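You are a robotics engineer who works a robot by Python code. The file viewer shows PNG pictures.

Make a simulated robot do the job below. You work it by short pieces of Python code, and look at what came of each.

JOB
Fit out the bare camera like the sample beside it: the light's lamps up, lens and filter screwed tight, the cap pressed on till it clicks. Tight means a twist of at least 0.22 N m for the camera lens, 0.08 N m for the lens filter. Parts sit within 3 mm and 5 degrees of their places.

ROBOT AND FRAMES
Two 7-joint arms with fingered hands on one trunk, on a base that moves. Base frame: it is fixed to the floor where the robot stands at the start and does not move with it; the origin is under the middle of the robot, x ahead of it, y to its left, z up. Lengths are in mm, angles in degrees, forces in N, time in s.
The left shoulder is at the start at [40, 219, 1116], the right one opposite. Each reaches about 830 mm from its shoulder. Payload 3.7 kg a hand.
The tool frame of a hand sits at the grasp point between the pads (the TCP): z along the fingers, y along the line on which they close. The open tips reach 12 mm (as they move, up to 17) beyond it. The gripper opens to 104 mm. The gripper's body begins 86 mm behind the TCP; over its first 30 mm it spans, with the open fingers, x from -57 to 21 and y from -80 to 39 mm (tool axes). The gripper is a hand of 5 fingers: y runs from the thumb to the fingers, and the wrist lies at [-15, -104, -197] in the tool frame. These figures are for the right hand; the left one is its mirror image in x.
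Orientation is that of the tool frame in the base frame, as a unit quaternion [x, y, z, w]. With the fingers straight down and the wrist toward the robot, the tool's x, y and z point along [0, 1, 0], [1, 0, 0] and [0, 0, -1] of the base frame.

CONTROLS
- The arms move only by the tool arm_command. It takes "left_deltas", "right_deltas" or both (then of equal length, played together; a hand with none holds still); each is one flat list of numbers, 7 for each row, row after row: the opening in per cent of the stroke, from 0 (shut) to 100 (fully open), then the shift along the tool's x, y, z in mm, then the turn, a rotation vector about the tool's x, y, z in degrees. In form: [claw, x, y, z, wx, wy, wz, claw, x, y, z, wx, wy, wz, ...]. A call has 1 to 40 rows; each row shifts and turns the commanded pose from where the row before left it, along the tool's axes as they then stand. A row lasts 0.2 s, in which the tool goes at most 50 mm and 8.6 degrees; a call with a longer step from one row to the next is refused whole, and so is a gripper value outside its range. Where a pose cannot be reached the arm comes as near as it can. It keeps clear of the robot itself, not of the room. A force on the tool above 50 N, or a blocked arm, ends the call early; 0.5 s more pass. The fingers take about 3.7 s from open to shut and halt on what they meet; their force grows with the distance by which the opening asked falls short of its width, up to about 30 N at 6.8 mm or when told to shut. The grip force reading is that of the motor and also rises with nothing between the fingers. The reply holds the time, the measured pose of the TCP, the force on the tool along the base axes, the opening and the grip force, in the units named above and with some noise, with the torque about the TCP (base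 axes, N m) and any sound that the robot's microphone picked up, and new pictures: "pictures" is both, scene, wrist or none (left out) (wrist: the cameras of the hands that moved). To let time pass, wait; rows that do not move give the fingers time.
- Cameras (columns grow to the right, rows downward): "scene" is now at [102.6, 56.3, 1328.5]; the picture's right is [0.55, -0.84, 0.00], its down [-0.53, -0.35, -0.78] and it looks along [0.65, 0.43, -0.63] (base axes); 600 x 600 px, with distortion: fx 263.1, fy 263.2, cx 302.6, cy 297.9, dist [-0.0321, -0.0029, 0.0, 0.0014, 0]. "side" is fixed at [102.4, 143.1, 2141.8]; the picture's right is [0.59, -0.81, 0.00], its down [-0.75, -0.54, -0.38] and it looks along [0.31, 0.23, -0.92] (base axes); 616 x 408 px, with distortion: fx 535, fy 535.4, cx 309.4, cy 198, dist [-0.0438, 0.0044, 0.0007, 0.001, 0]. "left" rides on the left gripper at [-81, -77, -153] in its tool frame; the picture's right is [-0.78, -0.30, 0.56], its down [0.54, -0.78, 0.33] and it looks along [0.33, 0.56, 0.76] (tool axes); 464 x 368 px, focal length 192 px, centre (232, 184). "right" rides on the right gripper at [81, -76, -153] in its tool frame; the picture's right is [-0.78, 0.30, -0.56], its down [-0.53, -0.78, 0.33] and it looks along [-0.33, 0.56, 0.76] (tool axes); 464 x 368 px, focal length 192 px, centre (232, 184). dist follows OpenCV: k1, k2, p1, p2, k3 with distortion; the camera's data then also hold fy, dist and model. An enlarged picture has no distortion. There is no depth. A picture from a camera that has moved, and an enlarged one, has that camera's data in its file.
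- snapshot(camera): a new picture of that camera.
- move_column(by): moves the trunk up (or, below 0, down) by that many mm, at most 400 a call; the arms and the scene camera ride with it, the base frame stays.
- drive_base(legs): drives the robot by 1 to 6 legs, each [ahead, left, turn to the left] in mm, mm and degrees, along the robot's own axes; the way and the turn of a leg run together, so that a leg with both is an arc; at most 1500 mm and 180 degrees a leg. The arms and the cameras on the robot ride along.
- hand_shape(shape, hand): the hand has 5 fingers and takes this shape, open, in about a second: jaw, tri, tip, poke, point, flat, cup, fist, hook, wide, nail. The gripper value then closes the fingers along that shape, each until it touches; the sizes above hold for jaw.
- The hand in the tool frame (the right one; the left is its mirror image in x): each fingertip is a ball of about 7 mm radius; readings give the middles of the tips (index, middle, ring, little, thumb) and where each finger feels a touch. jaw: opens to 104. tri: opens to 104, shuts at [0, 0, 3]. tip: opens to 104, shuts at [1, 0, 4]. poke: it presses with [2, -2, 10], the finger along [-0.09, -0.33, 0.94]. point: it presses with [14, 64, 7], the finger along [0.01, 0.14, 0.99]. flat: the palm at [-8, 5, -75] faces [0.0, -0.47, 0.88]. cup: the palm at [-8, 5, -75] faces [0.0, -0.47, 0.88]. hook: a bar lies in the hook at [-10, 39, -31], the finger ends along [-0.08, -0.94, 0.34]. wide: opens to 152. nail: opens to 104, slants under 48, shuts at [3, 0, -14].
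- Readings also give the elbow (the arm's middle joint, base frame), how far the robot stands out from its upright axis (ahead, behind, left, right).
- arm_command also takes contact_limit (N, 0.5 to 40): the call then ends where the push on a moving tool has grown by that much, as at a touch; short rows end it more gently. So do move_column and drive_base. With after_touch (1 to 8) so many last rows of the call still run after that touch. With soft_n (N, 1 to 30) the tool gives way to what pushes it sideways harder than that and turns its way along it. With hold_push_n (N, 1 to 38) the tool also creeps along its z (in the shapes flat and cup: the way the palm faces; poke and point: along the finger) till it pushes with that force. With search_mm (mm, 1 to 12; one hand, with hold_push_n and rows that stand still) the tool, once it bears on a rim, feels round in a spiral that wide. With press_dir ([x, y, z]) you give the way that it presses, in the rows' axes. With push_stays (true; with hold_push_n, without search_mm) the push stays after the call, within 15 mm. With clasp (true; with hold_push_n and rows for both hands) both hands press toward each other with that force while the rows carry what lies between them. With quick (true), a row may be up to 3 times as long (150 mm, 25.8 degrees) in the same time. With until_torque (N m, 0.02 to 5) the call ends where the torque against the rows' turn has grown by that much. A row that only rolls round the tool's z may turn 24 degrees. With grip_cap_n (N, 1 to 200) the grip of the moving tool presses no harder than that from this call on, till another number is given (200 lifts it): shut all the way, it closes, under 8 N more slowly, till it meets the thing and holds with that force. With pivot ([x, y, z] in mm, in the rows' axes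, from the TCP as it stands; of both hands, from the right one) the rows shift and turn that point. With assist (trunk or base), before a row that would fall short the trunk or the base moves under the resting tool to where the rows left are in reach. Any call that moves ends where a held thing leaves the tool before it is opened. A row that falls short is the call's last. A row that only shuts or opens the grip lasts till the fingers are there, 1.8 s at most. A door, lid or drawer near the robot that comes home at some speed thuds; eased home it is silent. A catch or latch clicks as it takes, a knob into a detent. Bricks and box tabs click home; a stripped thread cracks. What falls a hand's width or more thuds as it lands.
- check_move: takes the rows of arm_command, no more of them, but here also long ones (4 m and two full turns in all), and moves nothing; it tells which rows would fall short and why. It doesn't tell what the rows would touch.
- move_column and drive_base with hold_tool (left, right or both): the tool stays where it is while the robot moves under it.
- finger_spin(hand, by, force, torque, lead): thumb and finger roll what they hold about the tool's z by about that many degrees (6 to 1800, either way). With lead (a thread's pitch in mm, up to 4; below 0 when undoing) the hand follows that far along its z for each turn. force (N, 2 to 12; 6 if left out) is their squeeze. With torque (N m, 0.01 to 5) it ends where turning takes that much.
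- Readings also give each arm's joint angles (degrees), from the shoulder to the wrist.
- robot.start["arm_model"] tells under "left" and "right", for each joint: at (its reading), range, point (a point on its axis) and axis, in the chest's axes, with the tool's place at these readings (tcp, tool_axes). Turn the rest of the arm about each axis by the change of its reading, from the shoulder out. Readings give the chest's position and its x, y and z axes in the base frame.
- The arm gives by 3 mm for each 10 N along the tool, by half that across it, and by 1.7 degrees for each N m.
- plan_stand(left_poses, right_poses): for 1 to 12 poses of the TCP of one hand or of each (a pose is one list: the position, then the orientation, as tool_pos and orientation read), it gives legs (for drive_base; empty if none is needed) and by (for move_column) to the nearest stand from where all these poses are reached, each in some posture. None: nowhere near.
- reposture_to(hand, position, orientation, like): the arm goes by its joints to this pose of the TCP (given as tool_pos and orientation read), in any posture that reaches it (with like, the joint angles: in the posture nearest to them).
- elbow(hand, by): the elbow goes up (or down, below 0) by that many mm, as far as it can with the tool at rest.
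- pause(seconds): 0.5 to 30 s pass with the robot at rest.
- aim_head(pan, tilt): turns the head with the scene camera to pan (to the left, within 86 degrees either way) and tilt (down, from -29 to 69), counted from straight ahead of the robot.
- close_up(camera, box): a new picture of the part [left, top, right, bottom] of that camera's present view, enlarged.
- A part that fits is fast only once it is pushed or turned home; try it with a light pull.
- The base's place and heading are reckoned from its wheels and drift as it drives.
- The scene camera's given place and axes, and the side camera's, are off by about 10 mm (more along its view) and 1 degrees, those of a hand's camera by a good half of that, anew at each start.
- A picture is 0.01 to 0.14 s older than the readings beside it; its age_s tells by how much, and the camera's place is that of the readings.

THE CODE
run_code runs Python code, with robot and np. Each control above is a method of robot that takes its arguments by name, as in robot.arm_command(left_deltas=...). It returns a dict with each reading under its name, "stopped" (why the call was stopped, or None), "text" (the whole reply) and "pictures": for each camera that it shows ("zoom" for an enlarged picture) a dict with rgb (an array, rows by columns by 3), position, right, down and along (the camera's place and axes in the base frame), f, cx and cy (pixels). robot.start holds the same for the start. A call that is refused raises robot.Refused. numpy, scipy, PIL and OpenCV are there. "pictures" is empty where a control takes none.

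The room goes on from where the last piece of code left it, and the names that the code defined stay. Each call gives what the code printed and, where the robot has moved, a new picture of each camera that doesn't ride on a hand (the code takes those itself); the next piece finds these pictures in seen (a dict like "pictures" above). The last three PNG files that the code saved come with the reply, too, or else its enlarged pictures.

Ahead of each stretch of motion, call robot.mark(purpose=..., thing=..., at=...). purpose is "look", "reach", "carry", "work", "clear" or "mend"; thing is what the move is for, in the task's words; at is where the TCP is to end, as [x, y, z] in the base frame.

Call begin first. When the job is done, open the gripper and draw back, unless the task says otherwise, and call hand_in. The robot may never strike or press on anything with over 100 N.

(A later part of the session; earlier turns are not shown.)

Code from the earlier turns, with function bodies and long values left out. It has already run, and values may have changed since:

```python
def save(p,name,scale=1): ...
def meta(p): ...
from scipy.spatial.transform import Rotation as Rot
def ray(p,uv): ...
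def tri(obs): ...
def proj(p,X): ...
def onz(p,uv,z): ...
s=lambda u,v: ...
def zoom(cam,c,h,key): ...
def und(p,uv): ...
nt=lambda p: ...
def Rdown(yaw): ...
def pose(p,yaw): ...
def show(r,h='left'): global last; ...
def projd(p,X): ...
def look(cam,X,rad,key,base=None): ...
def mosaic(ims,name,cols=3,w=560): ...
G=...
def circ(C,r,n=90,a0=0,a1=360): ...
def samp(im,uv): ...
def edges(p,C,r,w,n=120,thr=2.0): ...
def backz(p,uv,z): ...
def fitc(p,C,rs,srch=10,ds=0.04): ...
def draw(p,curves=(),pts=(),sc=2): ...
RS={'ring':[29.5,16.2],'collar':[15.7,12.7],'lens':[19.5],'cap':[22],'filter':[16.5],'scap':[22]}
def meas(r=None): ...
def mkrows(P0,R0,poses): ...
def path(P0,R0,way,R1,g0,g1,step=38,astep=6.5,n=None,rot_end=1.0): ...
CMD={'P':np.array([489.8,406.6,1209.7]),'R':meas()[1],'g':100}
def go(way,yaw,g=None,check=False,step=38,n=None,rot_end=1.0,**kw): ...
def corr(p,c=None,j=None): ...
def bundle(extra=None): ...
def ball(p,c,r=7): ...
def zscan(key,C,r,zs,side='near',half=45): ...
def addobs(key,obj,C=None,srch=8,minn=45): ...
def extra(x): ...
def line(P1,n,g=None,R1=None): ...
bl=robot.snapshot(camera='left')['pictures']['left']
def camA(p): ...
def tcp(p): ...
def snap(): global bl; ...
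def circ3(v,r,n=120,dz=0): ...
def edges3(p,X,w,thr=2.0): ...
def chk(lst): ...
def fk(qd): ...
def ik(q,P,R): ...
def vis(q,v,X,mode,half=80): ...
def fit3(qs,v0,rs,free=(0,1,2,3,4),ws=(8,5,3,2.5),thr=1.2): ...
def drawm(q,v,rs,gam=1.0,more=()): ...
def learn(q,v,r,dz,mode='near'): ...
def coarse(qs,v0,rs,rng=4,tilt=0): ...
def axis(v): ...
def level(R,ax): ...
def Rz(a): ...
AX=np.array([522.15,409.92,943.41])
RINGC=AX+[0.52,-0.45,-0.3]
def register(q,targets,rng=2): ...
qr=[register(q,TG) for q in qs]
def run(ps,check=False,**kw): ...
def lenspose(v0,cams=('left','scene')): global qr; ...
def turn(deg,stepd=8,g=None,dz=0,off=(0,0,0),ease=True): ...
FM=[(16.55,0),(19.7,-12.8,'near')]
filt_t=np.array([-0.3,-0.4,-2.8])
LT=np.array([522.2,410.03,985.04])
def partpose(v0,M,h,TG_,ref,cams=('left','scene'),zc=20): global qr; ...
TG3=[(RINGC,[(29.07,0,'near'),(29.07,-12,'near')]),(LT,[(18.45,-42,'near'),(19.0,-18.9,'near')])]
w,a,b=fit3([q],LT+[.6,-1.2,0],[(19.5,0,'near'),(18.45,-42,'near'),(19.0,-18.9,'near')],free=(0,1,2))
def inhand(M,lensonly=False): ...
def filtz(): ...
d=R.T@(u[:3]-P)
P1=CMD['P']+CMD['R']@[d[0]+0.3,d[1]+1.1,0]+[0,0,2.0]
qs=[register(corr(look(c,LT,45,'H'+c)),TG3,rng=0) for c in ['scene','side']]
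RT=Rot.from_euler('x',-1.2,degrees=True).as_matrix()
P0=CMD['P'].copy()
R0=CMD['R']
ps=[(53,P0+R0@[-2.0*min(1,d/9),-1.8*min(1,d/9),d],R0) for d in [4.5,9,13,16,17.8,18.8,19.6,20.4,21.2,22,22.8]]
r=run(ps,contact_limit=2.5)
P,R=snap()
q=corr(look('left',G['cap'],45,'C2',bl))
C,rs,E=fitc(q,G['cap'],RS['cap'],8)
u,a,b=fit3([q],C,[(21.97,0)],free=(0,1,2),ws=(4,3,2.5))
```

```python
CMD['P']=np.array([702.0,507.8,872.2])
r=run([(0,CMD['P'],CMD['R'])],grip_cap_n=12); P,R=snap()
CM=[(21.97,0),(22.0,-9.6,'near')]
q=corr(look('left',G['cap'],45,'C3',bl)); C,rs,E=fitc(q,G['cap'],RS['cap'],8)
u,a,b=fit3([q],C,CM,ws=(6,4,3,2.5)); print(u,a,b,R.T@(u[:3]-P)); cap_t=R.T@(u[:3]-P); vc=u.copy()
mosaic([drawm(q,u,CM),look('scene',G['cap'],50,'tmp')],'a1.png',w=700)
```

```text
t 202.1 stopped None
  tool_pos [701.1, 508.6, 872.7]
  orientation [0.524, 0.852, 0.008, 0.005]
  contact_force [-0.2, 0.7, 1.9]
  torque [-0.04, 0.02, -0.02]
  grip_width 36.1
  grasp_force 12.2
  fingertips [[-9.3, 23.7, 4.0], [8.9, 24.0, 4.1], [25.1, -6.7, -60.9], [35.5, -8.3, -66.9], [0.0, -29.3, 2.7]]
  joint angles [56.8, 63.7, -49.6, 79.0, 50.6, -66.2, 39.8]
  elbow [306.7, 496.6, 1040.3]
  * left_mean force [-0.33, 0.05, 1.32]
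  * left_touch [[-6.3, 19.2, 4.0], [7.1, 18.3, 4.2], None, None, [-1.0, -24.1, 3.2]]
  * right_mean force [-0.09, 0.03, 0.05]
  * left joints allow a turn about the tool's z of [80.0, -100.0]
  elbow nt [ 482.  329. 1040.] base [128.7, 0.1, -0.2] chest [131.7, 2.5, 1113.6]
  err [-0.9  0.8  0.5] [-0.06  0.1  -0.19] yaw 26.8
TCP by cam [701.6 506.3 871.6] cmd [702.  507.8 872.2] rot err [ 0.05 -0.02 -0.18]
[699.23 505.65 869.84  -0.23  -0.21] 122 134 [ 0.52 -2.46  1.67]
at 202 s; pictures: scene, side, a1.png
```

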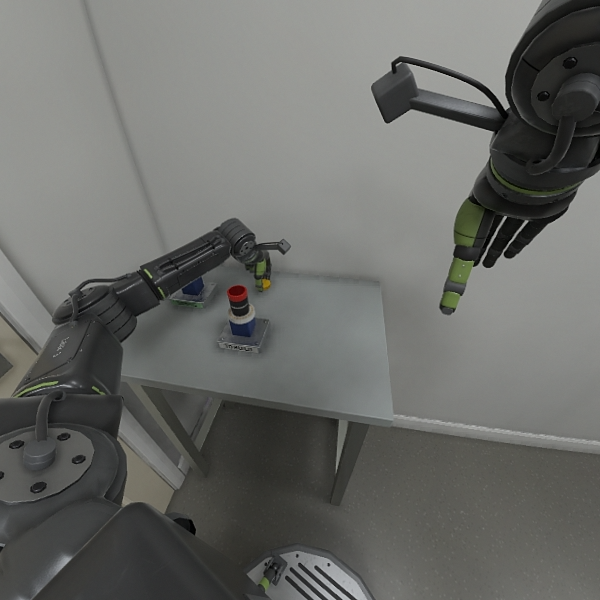

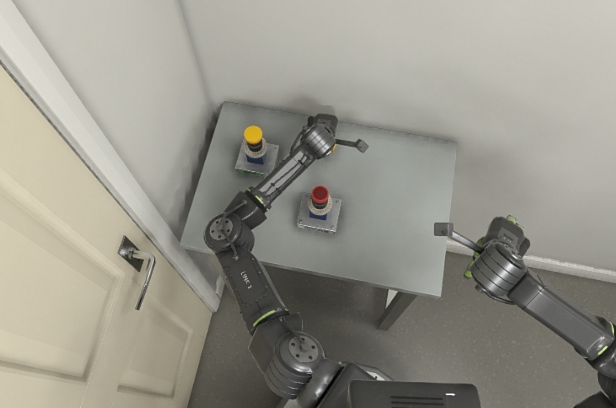

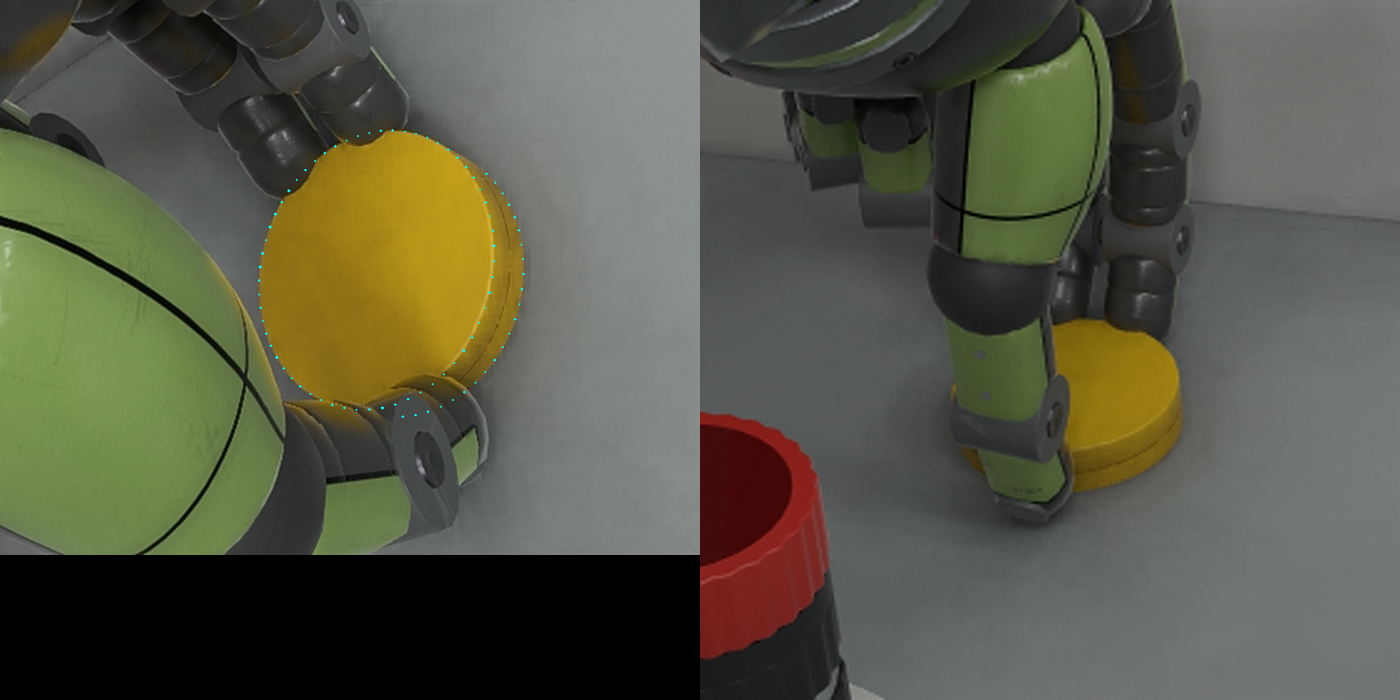

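```python
FT=np.array([522.12,409.98,998.4])
R1=Rz(-37)@CMD['R']; P1=FT+[0.3,0,9.6+8]-R1@cap_t; P0=CMD['P']
robot.mark(purpose='carry',thing='lens cap',at=[float(P1[0]),float(P1[1]),1008])
ps=[(0,P0+[0,0,4],CMD['R']),(0,P0+[0,0,12],CMD['R'])]
ps+=path(ps[-1][1],CMD['R'],[P0+[0,0,130],[640,475,1070],P1+[8,4,32],P1],R1,0,0,step=34)
print(np.array([p[1] for p in ps]).round())
r=run(ps); P,R=snap()
TG4=TG3+[(FT,[(19.7,-12.8,'near')])]
def cappose(v0,cams=('left','scene','side')):
    global qr
    P,R=tcp(bl)
    qs=[corr(look(c,AX+[0,0,35],58,'H'+c)) for c in cams]
    C,rs,E=fitc(qs[0],v0,RS['cap'],6); u,a,b=fit3(qs[:1],C,CM,ws=(6,4,3,2.5)); print('hand view',u,a,b,R.T@(u[:3]-P))
    qr=[register(q,TG3,rng=2 if q['cam']=='left' else 0) for q in qs]
    u0=u[:3]+qr[0]['position']-qs[0]['position']
    v,a,b=fit3(qr[1:],u0,CM,ws=(6,4,3,2.5)); print('fixed cams',v,a,b,v[:3]-FT)
    v,a,b=fit3(qr,v,CM,ws=(6,4,3,2.5)); print('all',v,a,b,v[:3]-FT)
    mosaic([drawm(q,v,CM,.8) for q in qr],'a1.png',w=620); return v
v=cappose(P+R@cap_t)
```

```text
[[ 702.  508.  876.]
 [ 702.  508.  884.]
 [ 702.  508.  900.]
 [ 700.  507.  920.]
 [ 695.  504.  945.]
 [ 685.  499.  971.]
 [ 670.  490.  998.]
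 [ 648.  478. 1019.]
 [ 623.  464. 1034.]
 [ 596.  449. 1042.]
 [ 571.  435. 1042.]
 [ 549.  423. 1038.]
 [ 533.  414. 1029.]
 [ 525.  409. 1018.]]
t 205.4 stopped None
  tool_pos [524.5, 408.3, 1017.0]
  orientation [0.766, 0.643, 0.009, 0.007]
  contact_force [-0.6, 0.2, 0.3]
  torque [0.02, 0.01, -0.01]
  grip_width 36.0
  grasp_force 12.1
  fingertips [[-9.3, 23.7, 4.0], [8.9, 24.0, 4.1], [25.8, -5.1, -64.4], [36.6, -5.4, -71.5], [-1.0, -29.5, 3.1]]
  joint angles [58.5, 97.9, -41.3, 118.5, 92.5, -66.1, 14.7]
  elbow [149.6, 536.7, 1144.7]
  * left_touch [[-8.6, 18.0, 3.2], [6.7, 19.4, 4.4], None, None, [-0.9, -23.9, 3.4]]
  * left joints allow a turn about the tool's z of [100.0, -60.0]
  elbow nt [ 355.  429. 1145.] base [128.7, 0.1, -0.2] chest [130.4, 3.1, 1113.9]
  err [-0.2 -0.8 -0.7] [ 0.26 -0.12  0.02] yaw -10.0
TCP by cam [ 525.   408.9 1017.1] cmd [ 524.7  409.1 1017.7] rot err [ 0.19 -0.13  0.03]
hand view [ 522.57  409.64 1015.32   -0.64    0.08] 119 131 [ 0.34 -2.53  1.69]
reg left (166, array([0.04, 0.59, 0.  ]))
reg scene (134, array([-0.07, -0.19,  0.  ]))
reg side (57, array([ 0.14, -0.02,  0.  ]))
fixed cams [ 522.34  408.65 1015.71   -0.53   -0.19] 237 266 [ 0.22 -1.33 17.31]
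all [ 522.39  408.77 1015.6    -0.45   -0.07] 337 391 [ 0.27 -1.21 17.2 ]
at 205 s; pictures: scene, side, a1.png
```

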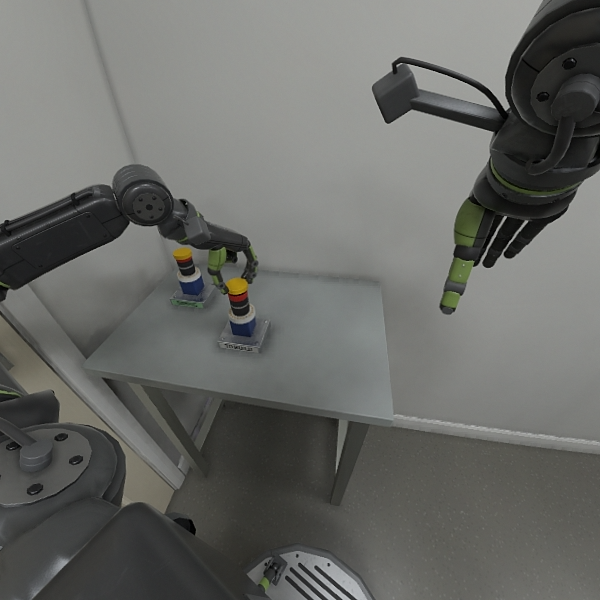

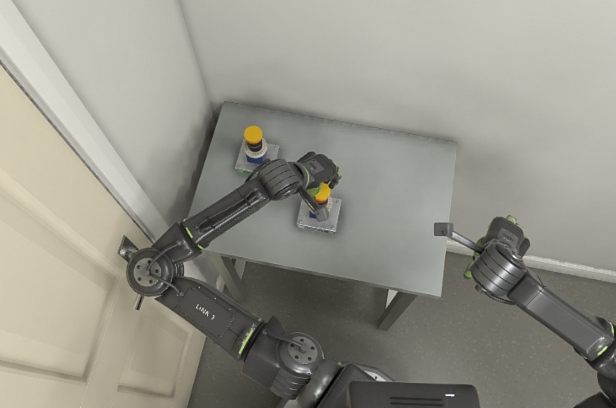

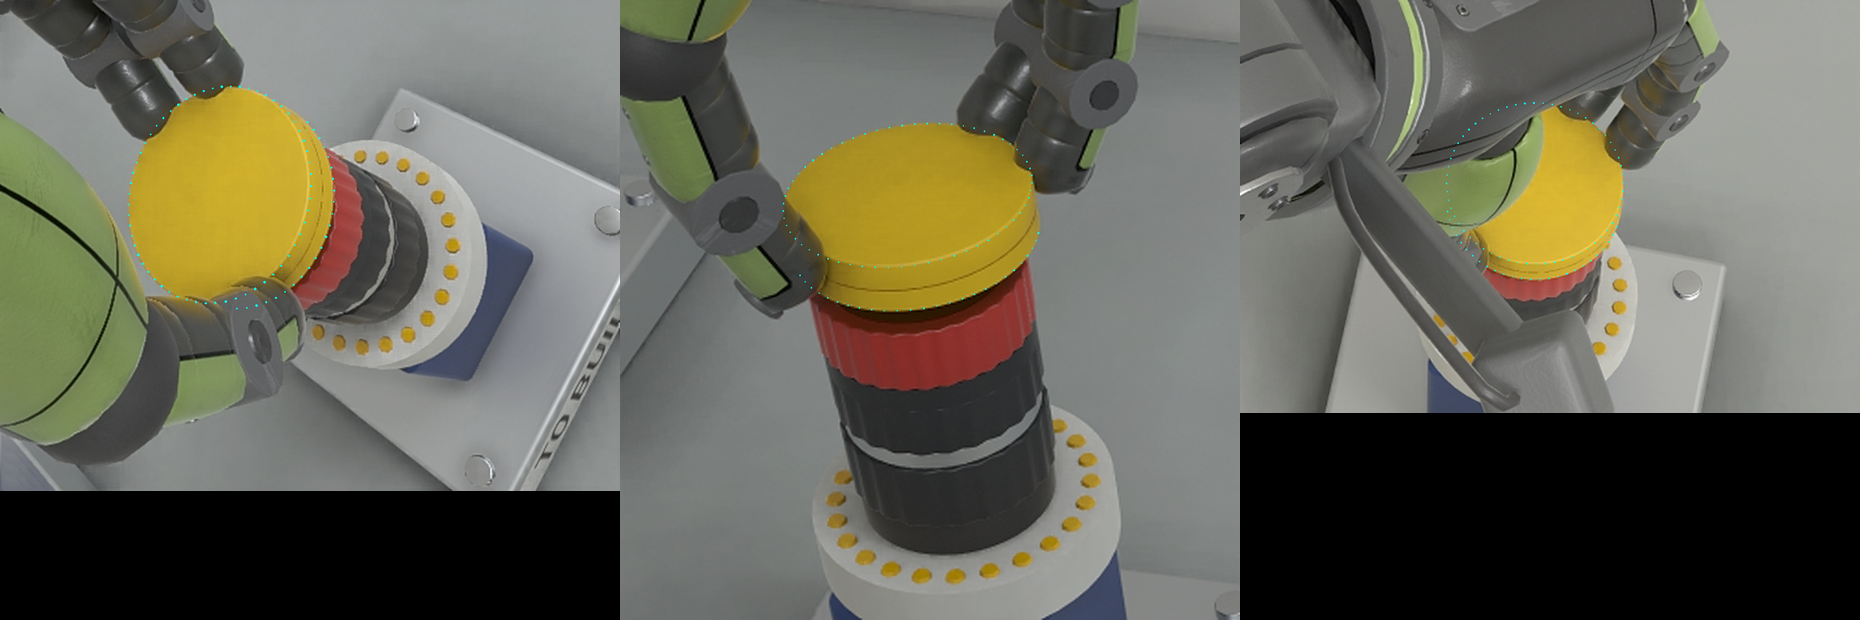

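```python
P0=CMD['P'].copy(); R0=level(CMD['R'],axis(v))
ps=[(0,P0+[-0.25*min(1,d/4),1.3*min(1,d/4),-d],R0) for d in [2,4,6,7.3,8.2,9,9.8,10.6,11.4,12.2,13]]
r=run(ps,contact_limit=3); P,R=snap()
print([l for l in r['text'].split('\n') if not l.startswith(('left_','right_'))][7:])
v=cappose(P+R@cap_t)
```

```text
t 207.8 stopped None
  tool_pos [524.5, 410.1, 1006.7]
  orientation [0.766, 0.643, 0.008, 0.003]
  contact_force [-0.6, -0.7, 1.7]
  torque [-0.01, -0.03, 0.0]
  grip_width 35.8
  grasp_force 11.8
  fingertips [[-9.3, 23.7, 4.0], [8.9, 22.9, 3.8], [25.5, -5.3, -64.8], [36.6, -5.4, -71.5], [-1.0, -29.5, 3.1]]
  joint angles [57.5, 98.7, -42.8, 119.0, 91.8, -64.0, 14.6]
  elbow [147.9, 534.7, 1144.8]
  * left_touch [[-8.1, 19.5, 3.9], [6.2, 19.1, 3.9], None, None, [-1.3, -23.1, 2.3]]
  * left joints allow a turn about the tool's z of [100.0, -70.0]
  elbow nt [ 353.  428. 1145.] base [128.7, 0.1, -0.2] chest [130.1, 2.8, 1113.9]
  err [ 0.  -0.3  2. ] [0.09 0.19 0.03] yaw -10.0
TCP by cam [ 524.4  409.2 1005.7] cmd [ 524.5  410.4 1004.7] rot err [ 0.13  0.1  -0.03]
['head pan, tilt: [33.3, 38.9]']
hand view [ 521.9   409.78 1004.5    -0.      0.19] 122 131 [ 0.12 -2.6   1.18]
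reg left (166, array([-0. , -0.4,  0. ]))
reg scene (129, array([0.02, 0.09, 0.  ]))
reg side (68, array([0.02, 0.01, 0.  ]))
fixed cams [ 521.75  409.99 1005.17    0.06    0.09] 224 257 [-0.37  0.01  6.77]
all [ 521.68  409.98 1005.17   -0.      0.13] 339 389 [-0.44 -0.    6.77]
at 208 s; pictures: scene, side, a1.png
```

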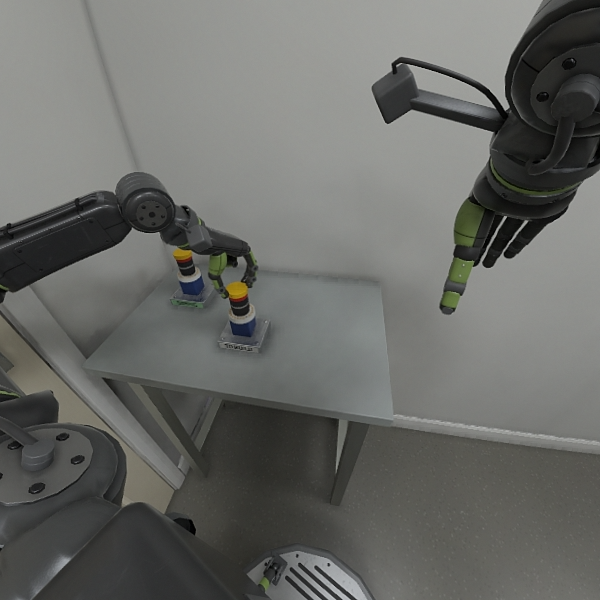

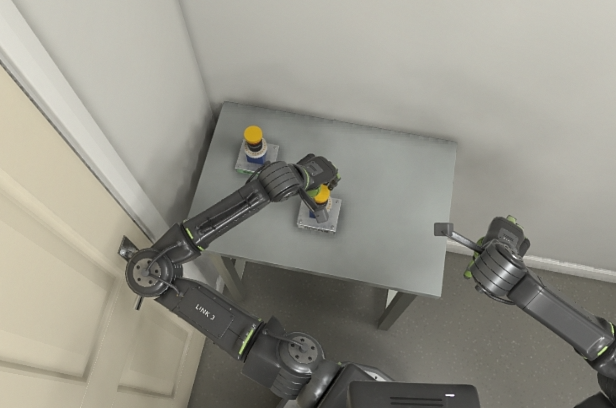

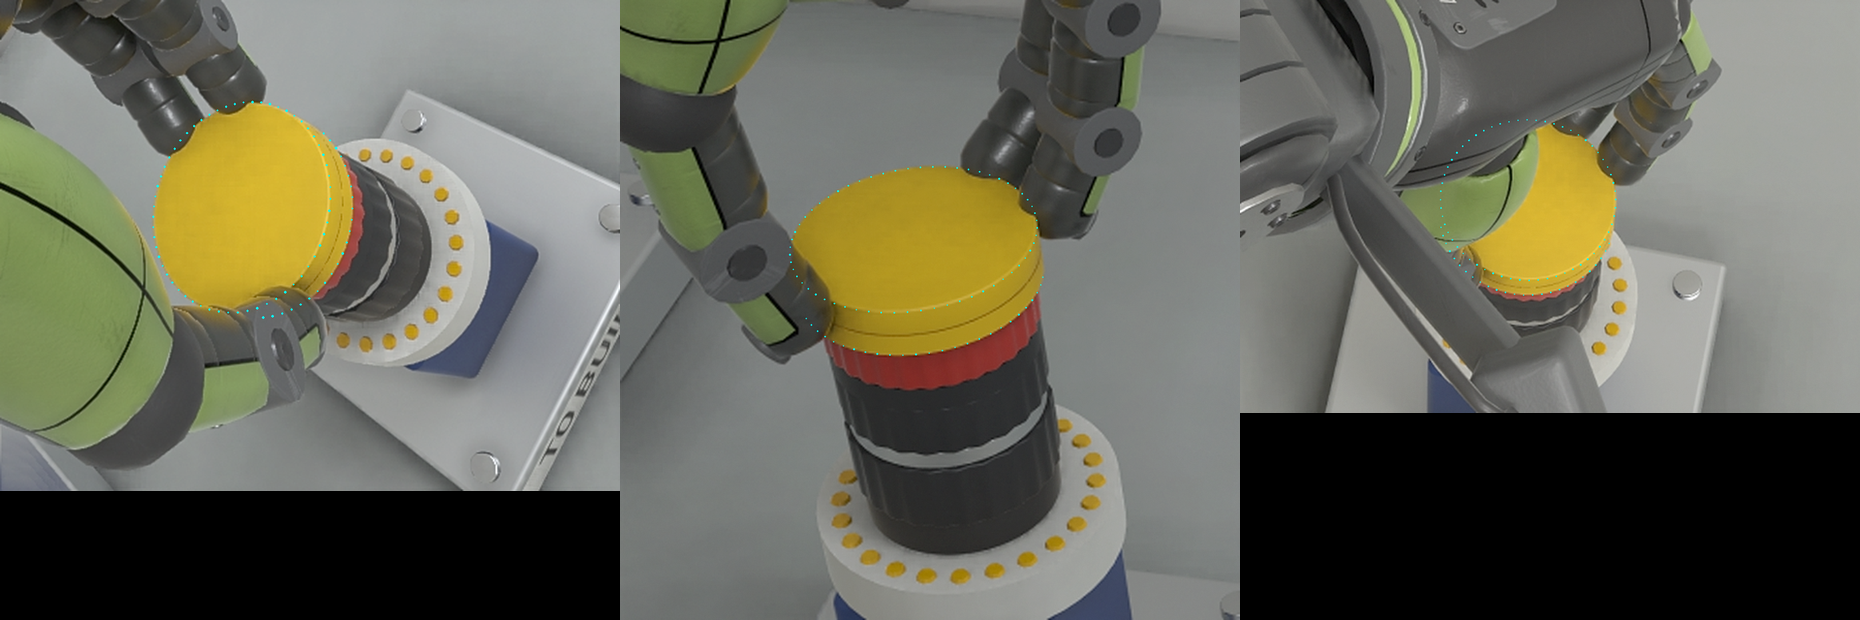

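```python
robot.mark(purpose='work',thing='lens cap',at=[524.7,410,1003])
P1=CMD['P']+[0.3,0,0]
r=run([(0,P1,CMD['R'])]*10,hold_push_n=15,grip_cap_n=22); P,R=snap()
print([l for l in r['text'].split('\n') if not l.startswith(('left_','right_'))][7:])
v=cappose(np.r_[FT[:2],1004.5])
```

```text
t 210.0 stopped None
  tool_pos [523.8, 409.1, 1003.6]
  orientation [0.765, 0.644, 0.011, 0.006]
  contact_force [1.2, -1.1, 15.3]
  torque [-0.02, 0.01, 0.0]
  grip_width 34.9
  grasp_force 21.6
  fingertips [[-8.8, 23.3, 3.8], [9.1, 23.8, 3.3], [24.3, -4.2, -65.2], [36.6, -5.4, -71.5], [-0.3, -28.2, 3.0]]
  joint angles [57.1, 99.3, -43.7, 119.1, 91.6, -62.2, 14.4]
  elbow [146.9, 532.9, 1146.0]
  * left_mean force [0.3, -0.86, 13.33]
  * left_touch [[-7.9, 19.0, 3.7], [6.8, 18.9, 3.2], None, None, [-1.1, -21.9, 3.0]]
  * right_mean force [0.11, 0.09, -0.27]
  * left joints allow a turn about the tool's z of [180.0, -70.0]
  * heard snap
  elbow nt [ 351.  427. 1146.] base [128.8, 0.1, -0.2] chest [129.5, 1.0, 1113.9]
  err [-1.  -1.3 -1.1] [ 0.04 -0.3   0.19] yaw -9.8
TCP by cam [ 523.7  409.5 1003.6] cmd [ 524.8  410.4 1003.6] rot err [ 0.07 -0.47  0.1 ]
['head pan, tilt: [33.3, 38.9]', 'heard: snap']
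hand view [ 521.36  409.91 1004.4     0.11    0.17] 121 141 [-0.04 -2.39 -0.91]
reg left (167, array([-0.49,  0.15,  0.  ]))
reg scene (124, array([-0.02,  0.13,  0.  ]))
reg side (57, array([ 0.86, -0.07,  0.  ]))
fixed cams [ 521.71  409.5  1004.31    0.     -0.12] 173 245 [-0.41 -0.48  5.91]
all [ 522.03  409.88 1003.96    0.15   -0.08] 287 374 [-0.09 -0.1   5.56]
at 210 s; pictures: scene, side, a1.png
```

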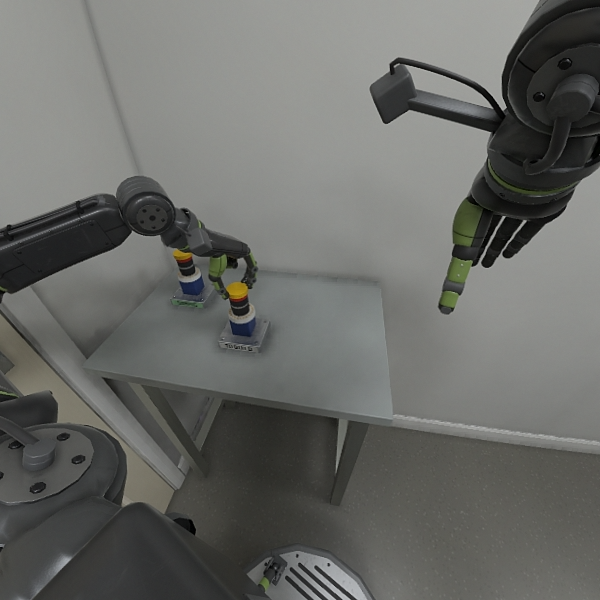

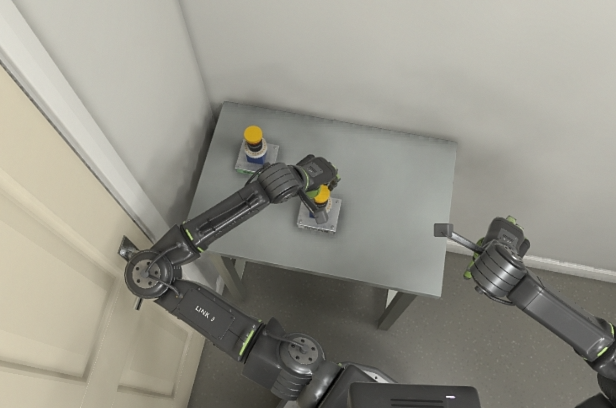

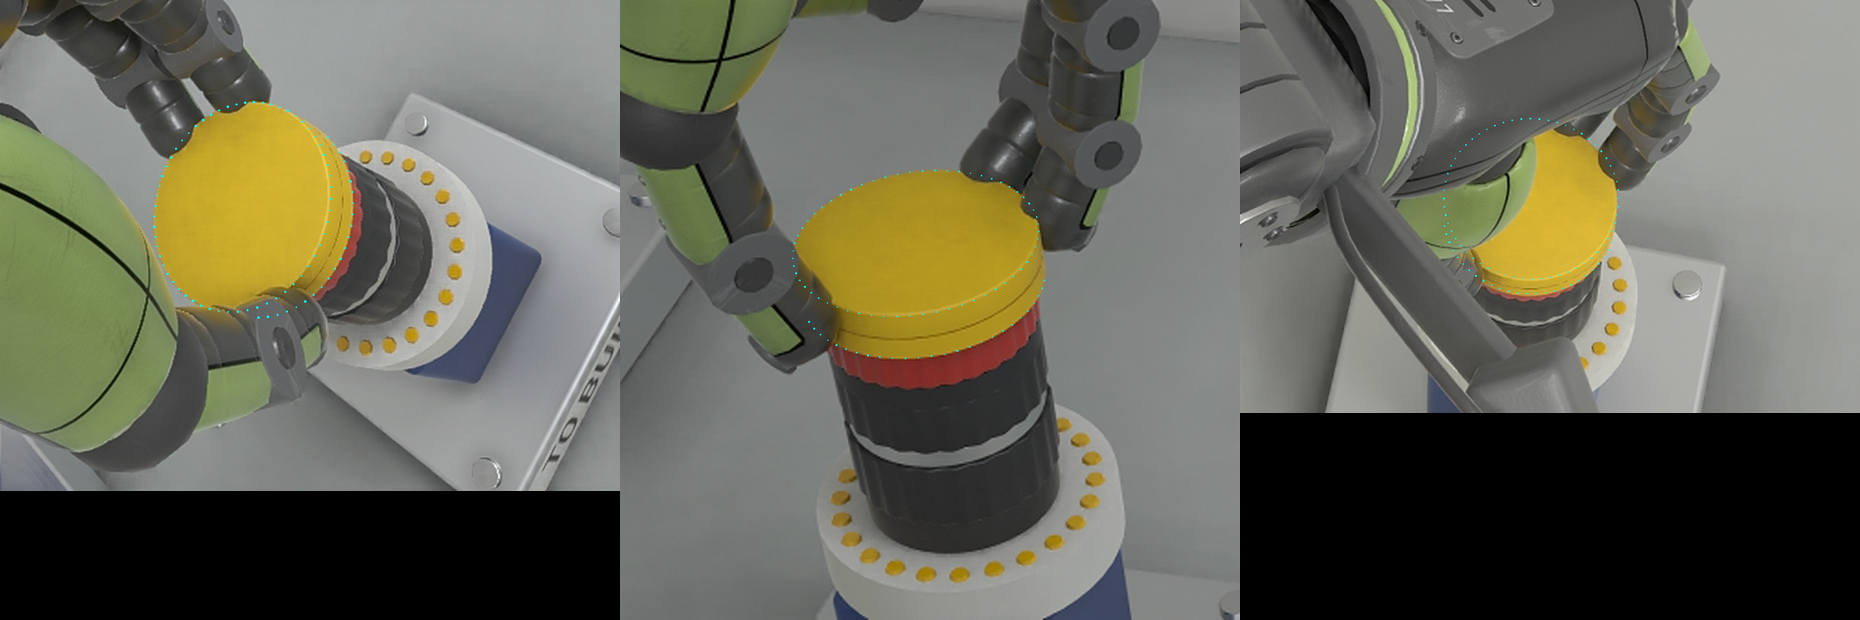

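```python
robot.mark(purpose='work',thing='lens cap',at=[524.7,410,1006])
P0=CMD['P'].copy(); R0=CMD['R']
r=run([(0,P0+[0,0,d],R0) for d in [1.5,3,4.5,5.8,6.8,6.8,6.8]],grip_cap_n=2.5)
print([l for l in r['text'].split('\n') if not l.startswith(('left_','right_'))][7:])
```

```text
t 211.5 stopped None
  tool_pos [524.3, 410.9, 1002.2]
  orientation [0.766, 0.643, 0.009, 0.003]
  contact_force [0.1, -0.8, 1.7]
  torque [-0.03, -0.07, -0.02]
  grip_width 37.3
  grasp_force 2.3
  fingertips [[-9.3, 25.1, 5.2], [7.8, 24.2, 3.8], [24.7, -6.5, -60.8], [36.2, -7.0, -66.1], [-0.2, -29.5, 3.5]]
  joint angles [57.0, 98.8, -43.2, 119.1, 91.5, -63.2, 14.6]
  elbow [145.3, 536.6, 1145.2]
  * left_mean force [0.38, -0.62, 2.01]
  * left_touch [[-6.7, 19.2, 4.3], [6.8, 19.0, 3.9], None, None, [0.3, -22.9, 3.2]]
  * right_mean force [-0.16, -0.08, -0.11]
  * left joints allow a turn about the tool's z of [100.0, -70.0]
  elbow nt [ 351.  431. 1145.] base [128.7, 0.1, -0.2] chest [130.2, 2.7, 1113.3]
  err [-0.5  0.5 -8.2] [0.16 0.1  0.03] yaw -10.0
['head pan, tilt: [33.3, 38.9]']
at 212 s; pictures: scene, side
```

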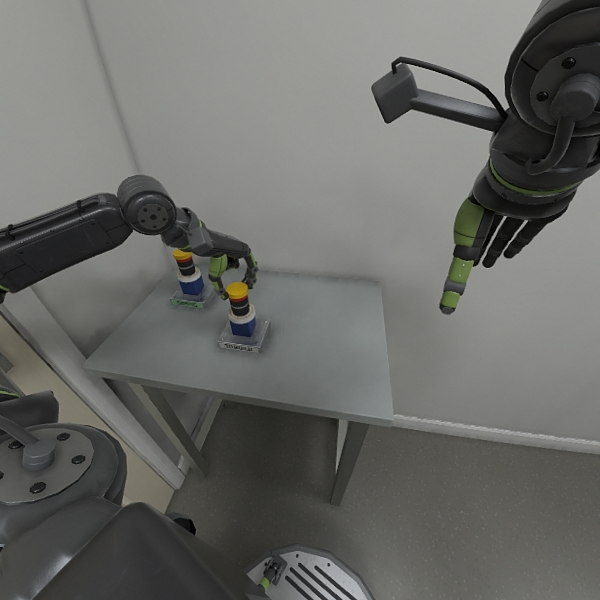

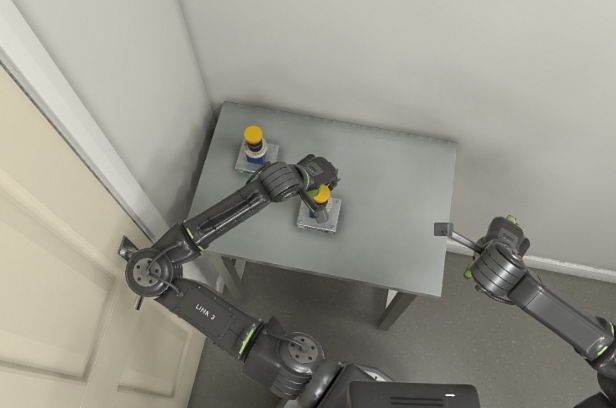

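```python
CMD['P']=np.array([524.5,410.4,1002.0]); P0=CMD['P'].copy()
r=run([(0,P0+[0,0,d],R0) for d in [1,2,3,3,3,3]]); P,R=snap()
print([l for l in r['text'].split('\n') if not l.startswith(('left_','right_'))][7:])
v=cappose(np.r_[FT[:2],1004.2])
```

```text
t 212.8 stopped None
  tool_pos [524.9, 410.2, 1005.0]
  orientation [0.766, 0.643, 0.008, 0.002]
  contact_force [1.8, -0.6, -4.2]
  torque [0.0, 0.0, 0.02]
  grip_width 36.6
  grasp_force 2.6
  fingertips [[-9.3, 25.1, 5.2], [8.2, 25.3, 4.2], [24.7, -6.5, -60.8], [36.2, -7.0, -66.1], [-0.2, -28.7, 3.2]]
  joint angles [57.3, 98.9, -42.8, 119.2, 91.8, -63.7, 14.6]
  elbow [148.6, 537.4, 1146.5]
  * left_mean force [2.26, -0.85, -3.58]
  * left_touch [[-6.7, 19.9, 4.9], [7.4, 20.1, 4.4], None, None, [0.1, -23.5, 2.9]]
  * right_mean force [0.16, -0.01, 0.12]
  * left joints allow a turn about the tool's z of [100.0, -60.0]
  elbow nt [ 354.  430. 1146.] base [128.8, 0.1, -0.2] chest [130.5, 1.9, 1113.2]
  err [ 0.4 -0.2  0. ] [0.17 0.26 0.03] yaw -10.0
TCP by cam [ 524.   409.9 1004.9] cmd [ 524.5  410.4 1005. ] rot err [ 0.13  0.2  -0.01]
['head pan, tilt: [33.3, 38.9]']
hand view [ 521.88  409.96 1004.33    0.14    0.14] 139 152 [-0.35 -2.12  0.51]
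reg left (166, array([-0.02,  0.16,  0.  ]))
reg scene (129, array([0.06, 0.24, 0.  ]))
reg side (68, array([0.18, 0.  , 0.  ]))
fixed cams [ 521.96  409.8  1004.11    0.09   -0.15] 243 276 [-0.16 -0.18  5.71]
all [ 521.98  409.84 1004.09    0.14   -0.14] 377 432 [-0.14 -0.14  5.69]
at 213 s; pictures: scene, side, a1.png
```

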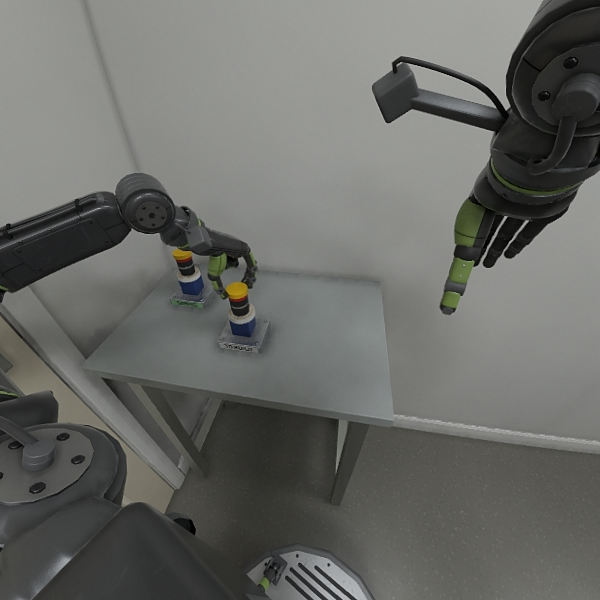

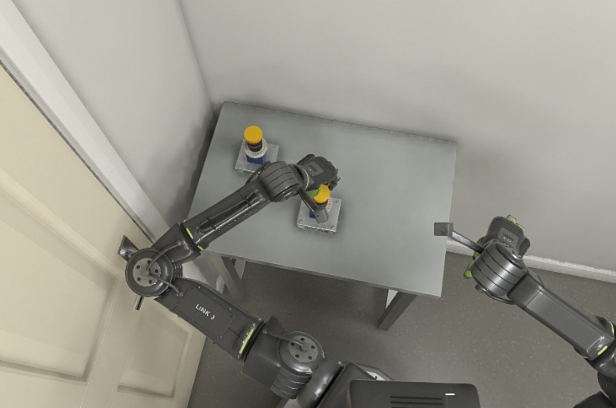

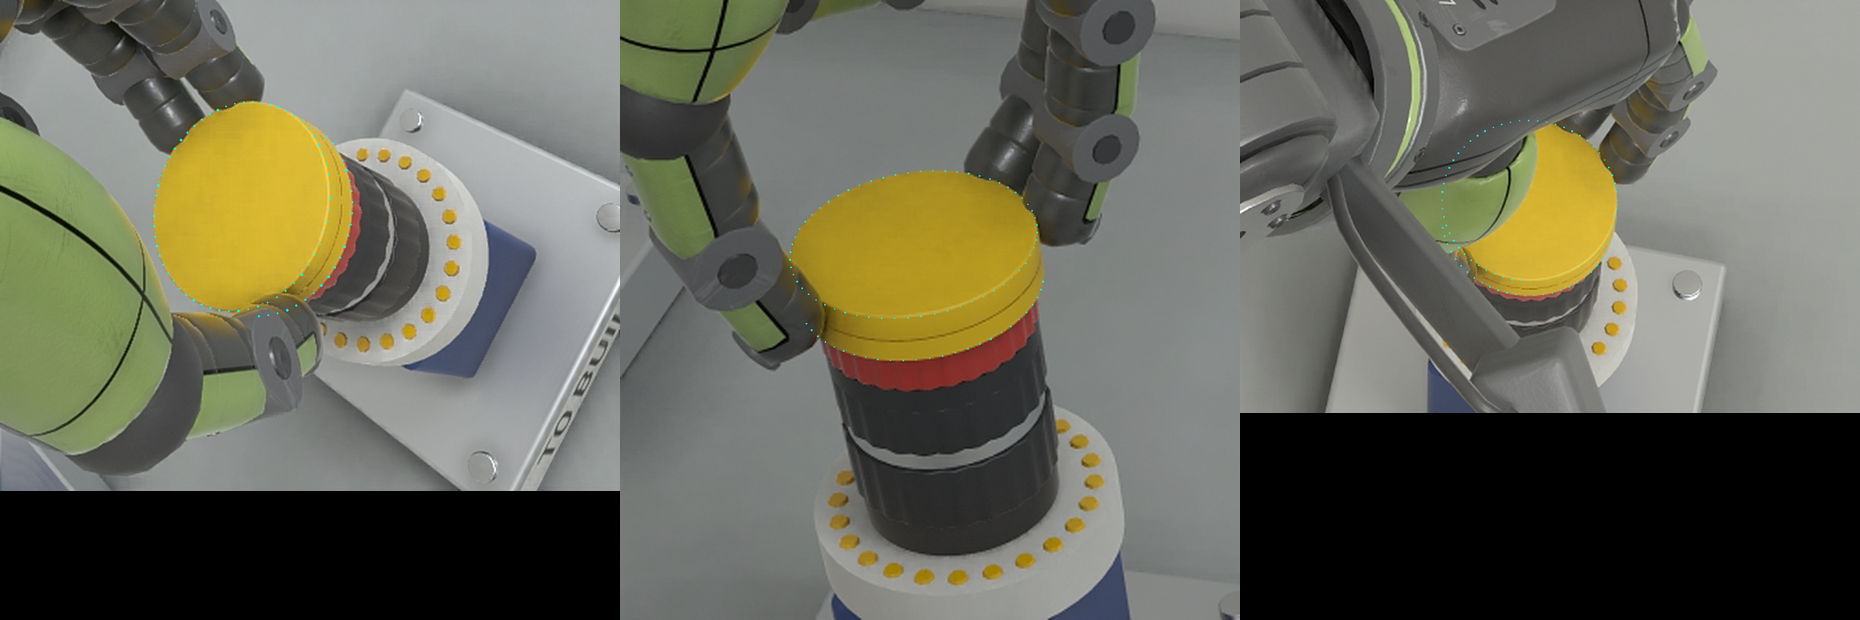

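```python
P0=CMD['P'].copy(); R0=CMD['R']
ps=[(66,P0+[0,0,7],R0),(72,P0+[0,0,20],R0)]
ps+=path(ps[-1][1],R0,[P0+[0,0,90],[535,375,1150]],R0,72,100)
qj=np.array(last['left_joint angles']); el=[]
for g,P_,R_ in ps:
    qj=ik(qj,P_,R_); el.append(nt(fk(qj)[2][3]))
el=np.array(el); print(el); c=run(ps,check=True)
assert el[:,1].max()<440 and el[:,2].min()>1125 and 'short' not in c['text']
robot.mark(purpose='clear',thing='lens cap',at=[535,375,1150])
r=run([(58,P0,R0)],grip_cap_n=200)
r=run(ps)
qs=[register(corr(look(c,AX+[0,0,25],62,'H'+c)),TG3,rng=0) for c in ['scene']]
u,a,b=fit3(qs,np.r_[FT[:2],1004.1],CM,free=(2,3,4),ws=(5,3,2.5)); print('cap',u,a,b,'above ring',u[2]-RINGC[2])
q=corr(look('scene',G['scap']-[0,0,36],62,'tmp')); w,a,b=fit3([q],G['scap'],CM[:1],free=(0,1),ws=(8,5,3)); print('sample shift',w[:3]-G['scap'],a,b)
mosaic([q,qs[0],look('scene',[540,500,930],170,'tmp')],'a1.png',w=620)
```

```text
[[ 353.  428. 1146.]
 [ 357.  426. 1143.]
 [ 366.  423. 1137.]
 [ 387.  414. 1126.]
 [ 420.  396. 1115.]
 [ 449.  374. 1115.]
 [ 466.  358. 1119.]]
7 every row is in reach
left fingertips at the last pose, as now bent (base frame): [[558.0, 361.0, 1145.0], [561.0, 377.0, 1146.0], [532.0, 399.0, 1210.0], [533.0, 410.0, 1216.0], [506.0, 379.0, 1146.0]]
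Traceback (most recent call last):
  File "code61", line 9, in <module>
    assert el[:,1].max()<440 and el[:,2].min()>1125 and 'short' not in c['text']
           ^^^^^^^^^^^^^^^^^^^^^^^^^^^^^^^^^^^^^^^^^^^^^^^^^^^^^^^^^^^^^^^^^^^^^
AssertionError
at 213 s; pictures: scene, side
```

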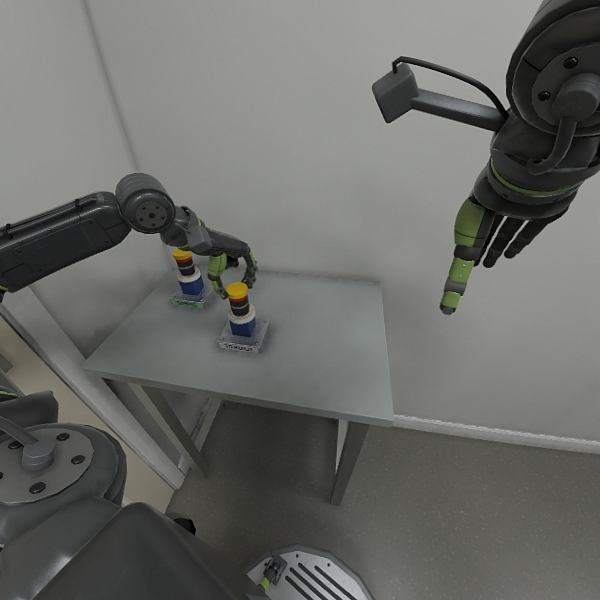

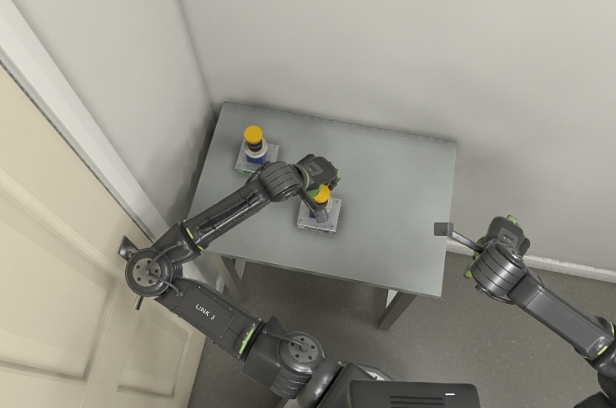

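```python
robot.mark(purpose='clear',thing='lens cap',at=[535,375,1150])
r=run([(58,P0,R0)])
r=run(ps)
qs=[register(corr(look(c,AX+[0,0,25],62,'H'+c)),TG3,rng=0) for c in ['scene']]
u,a,b=fit3(qs,np.r_[FT[:2],1004.1],CM,free=(2,3,4),ws=(5,3,2.5)); print('cap',u,a,b,'above ring',u[2]-RINGC[2])
q=corr(look('scene',G['scap']-[0,0,36],62,'tmp')); w,a,b=fit3([q],G['scap'],CM[:1],free=(0,1),ws=(8,5,3)); print('sample shift',w[:3]-G['scap'],a,b)
mosaic([q,qs[0],look('scene',[540,500,930],170,'tmp')],'a1.png',w=620)
```

```text
t 214.7 stopped None
  tool_pos [524.8, 409.9, 1005.2]
  orientation [0.766, 0.643, 0.008, 0.002]
  contact_force [0.4, -0.5, 0.1]
  torque [-0.01, -0.02, -0.02]
  grip_width 60.1
  grasp_force 0.1
  fingertips [[-9.4, 37.2, 3.9], [8.2, 39.1, 4.6], [25.6, -7.5, -56.4], [36.9, -7.7, -62.3], [0.1, -38.0, 3.4]]
  joint angles [57.2, 98.8, -42.8, 119.1, 91.8, -63.7, 14.6]
  elbow [149.1, 534.6, 1143.7]
  * left_mean force [0.59, -0.11, -0.9]
  * right_mean force [0.01, 0.11, -0.06]
  * left joints allow a turn about the tool's z of [100.0, -60.0]
  elbow nt [ 354.  428. 1144.] base [128.7, 0.1, -0.2] chest [131.1, 3.2, 1114.0]
  err [ 0.3 -0.5  0.2] [0.17 0.26 0.03] yaw -10.0
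t 216.6 stopped None
  tool_pos [532.9, 374.9, 1149.8]
  orientation [0.766, 0.643, 0.009, 0.003]
  contact_force [-0.2, 0.3, 0.6]
  torque [0.0, -0.03, 0.02]
  grip_width 101.9
  grasp_force 0.1
  fingertips [[-9.0, 58.3, 2.9], [8.3, 58.8, 4.2], [24.8, -7.4, -55.0], [36.4, -8.5, -62.0], [0.4, -59.7, 2.3]]
  joint angles [81.6, 70.6, -29.1, 107.5, 86.3, -107.0, 21.0]
  elbow [287.2, 516.3, 1120.2]
  * left joints allow a turn about the tool's z of [90.0, -120.0]
  elbow nt [ 472.  355. 1120.] base [128.8, 0.1, -0.2] chest [130.8, 2.3, 1115.9]
  err [-2.1 -0.1 -0.2] [0.16 0.1  0.03] yaw -10.0
reg scene (140, array([-0.31, -0.12,  0.  ]))
cap [ 522.12  409.98 1004.19    0.16   -0.1 ] 168 170 above ring 61.084210899240816
sample shift [-0.23  0.    0.  ] 113 119
at 217 s; pictures: scene, side, a1.png
```

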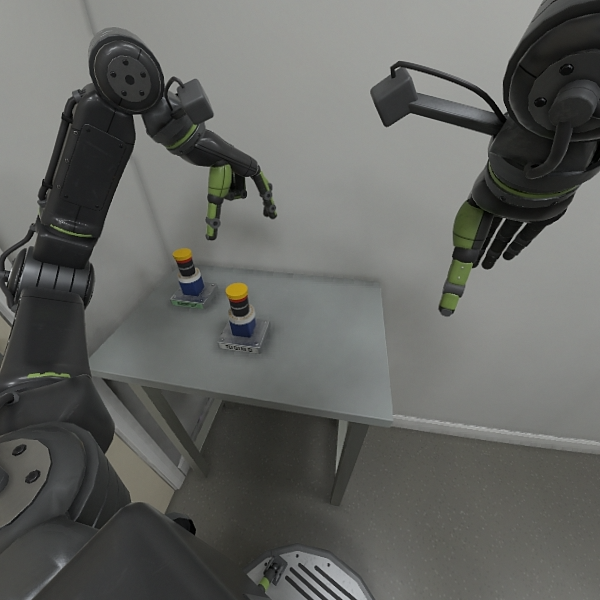

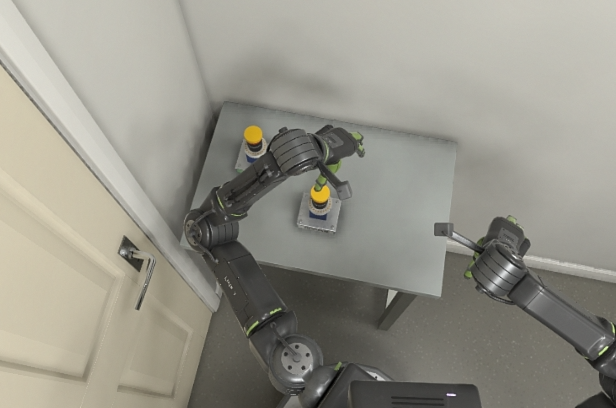

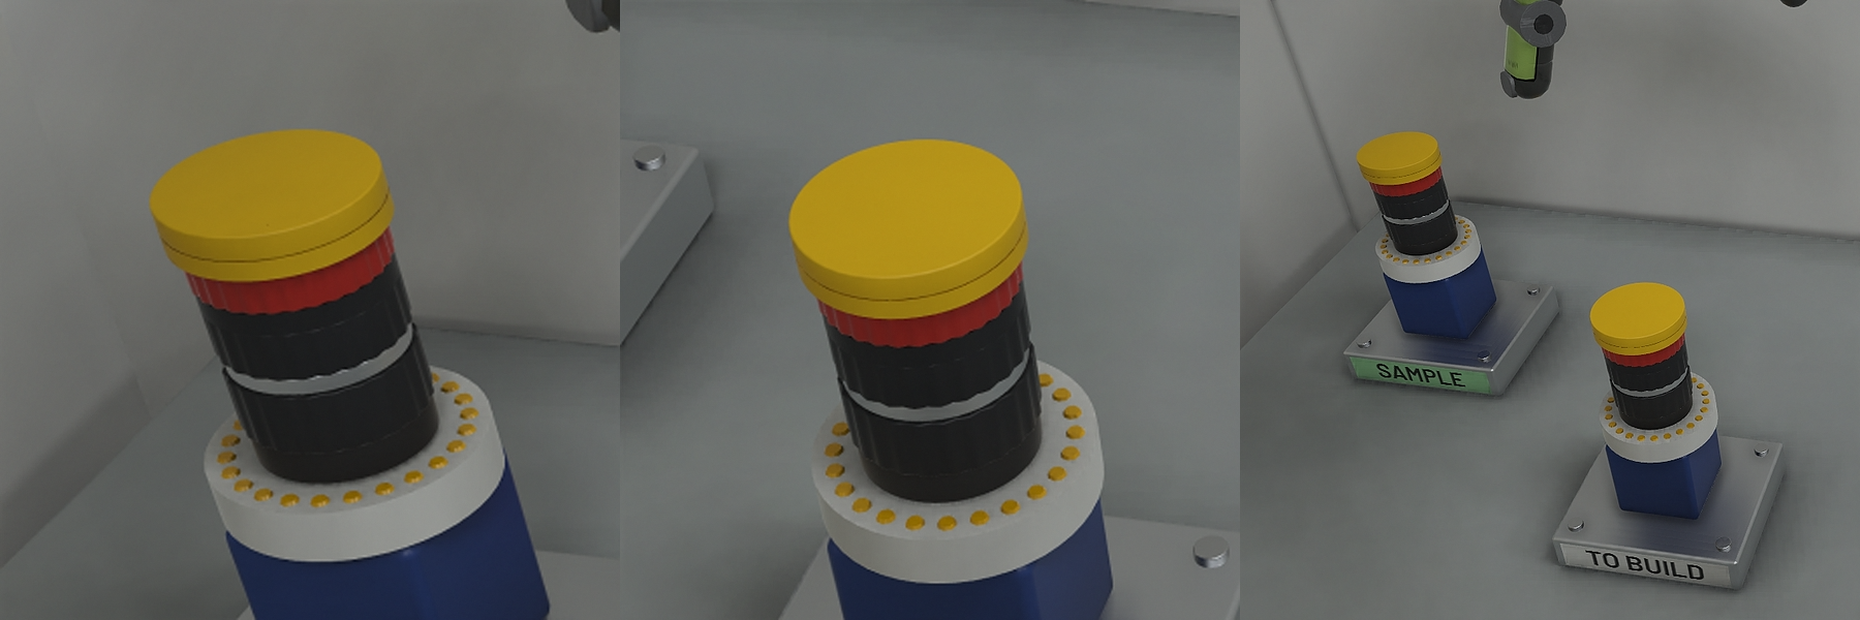

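Request:
hand_in()

```text
Handed in.
```

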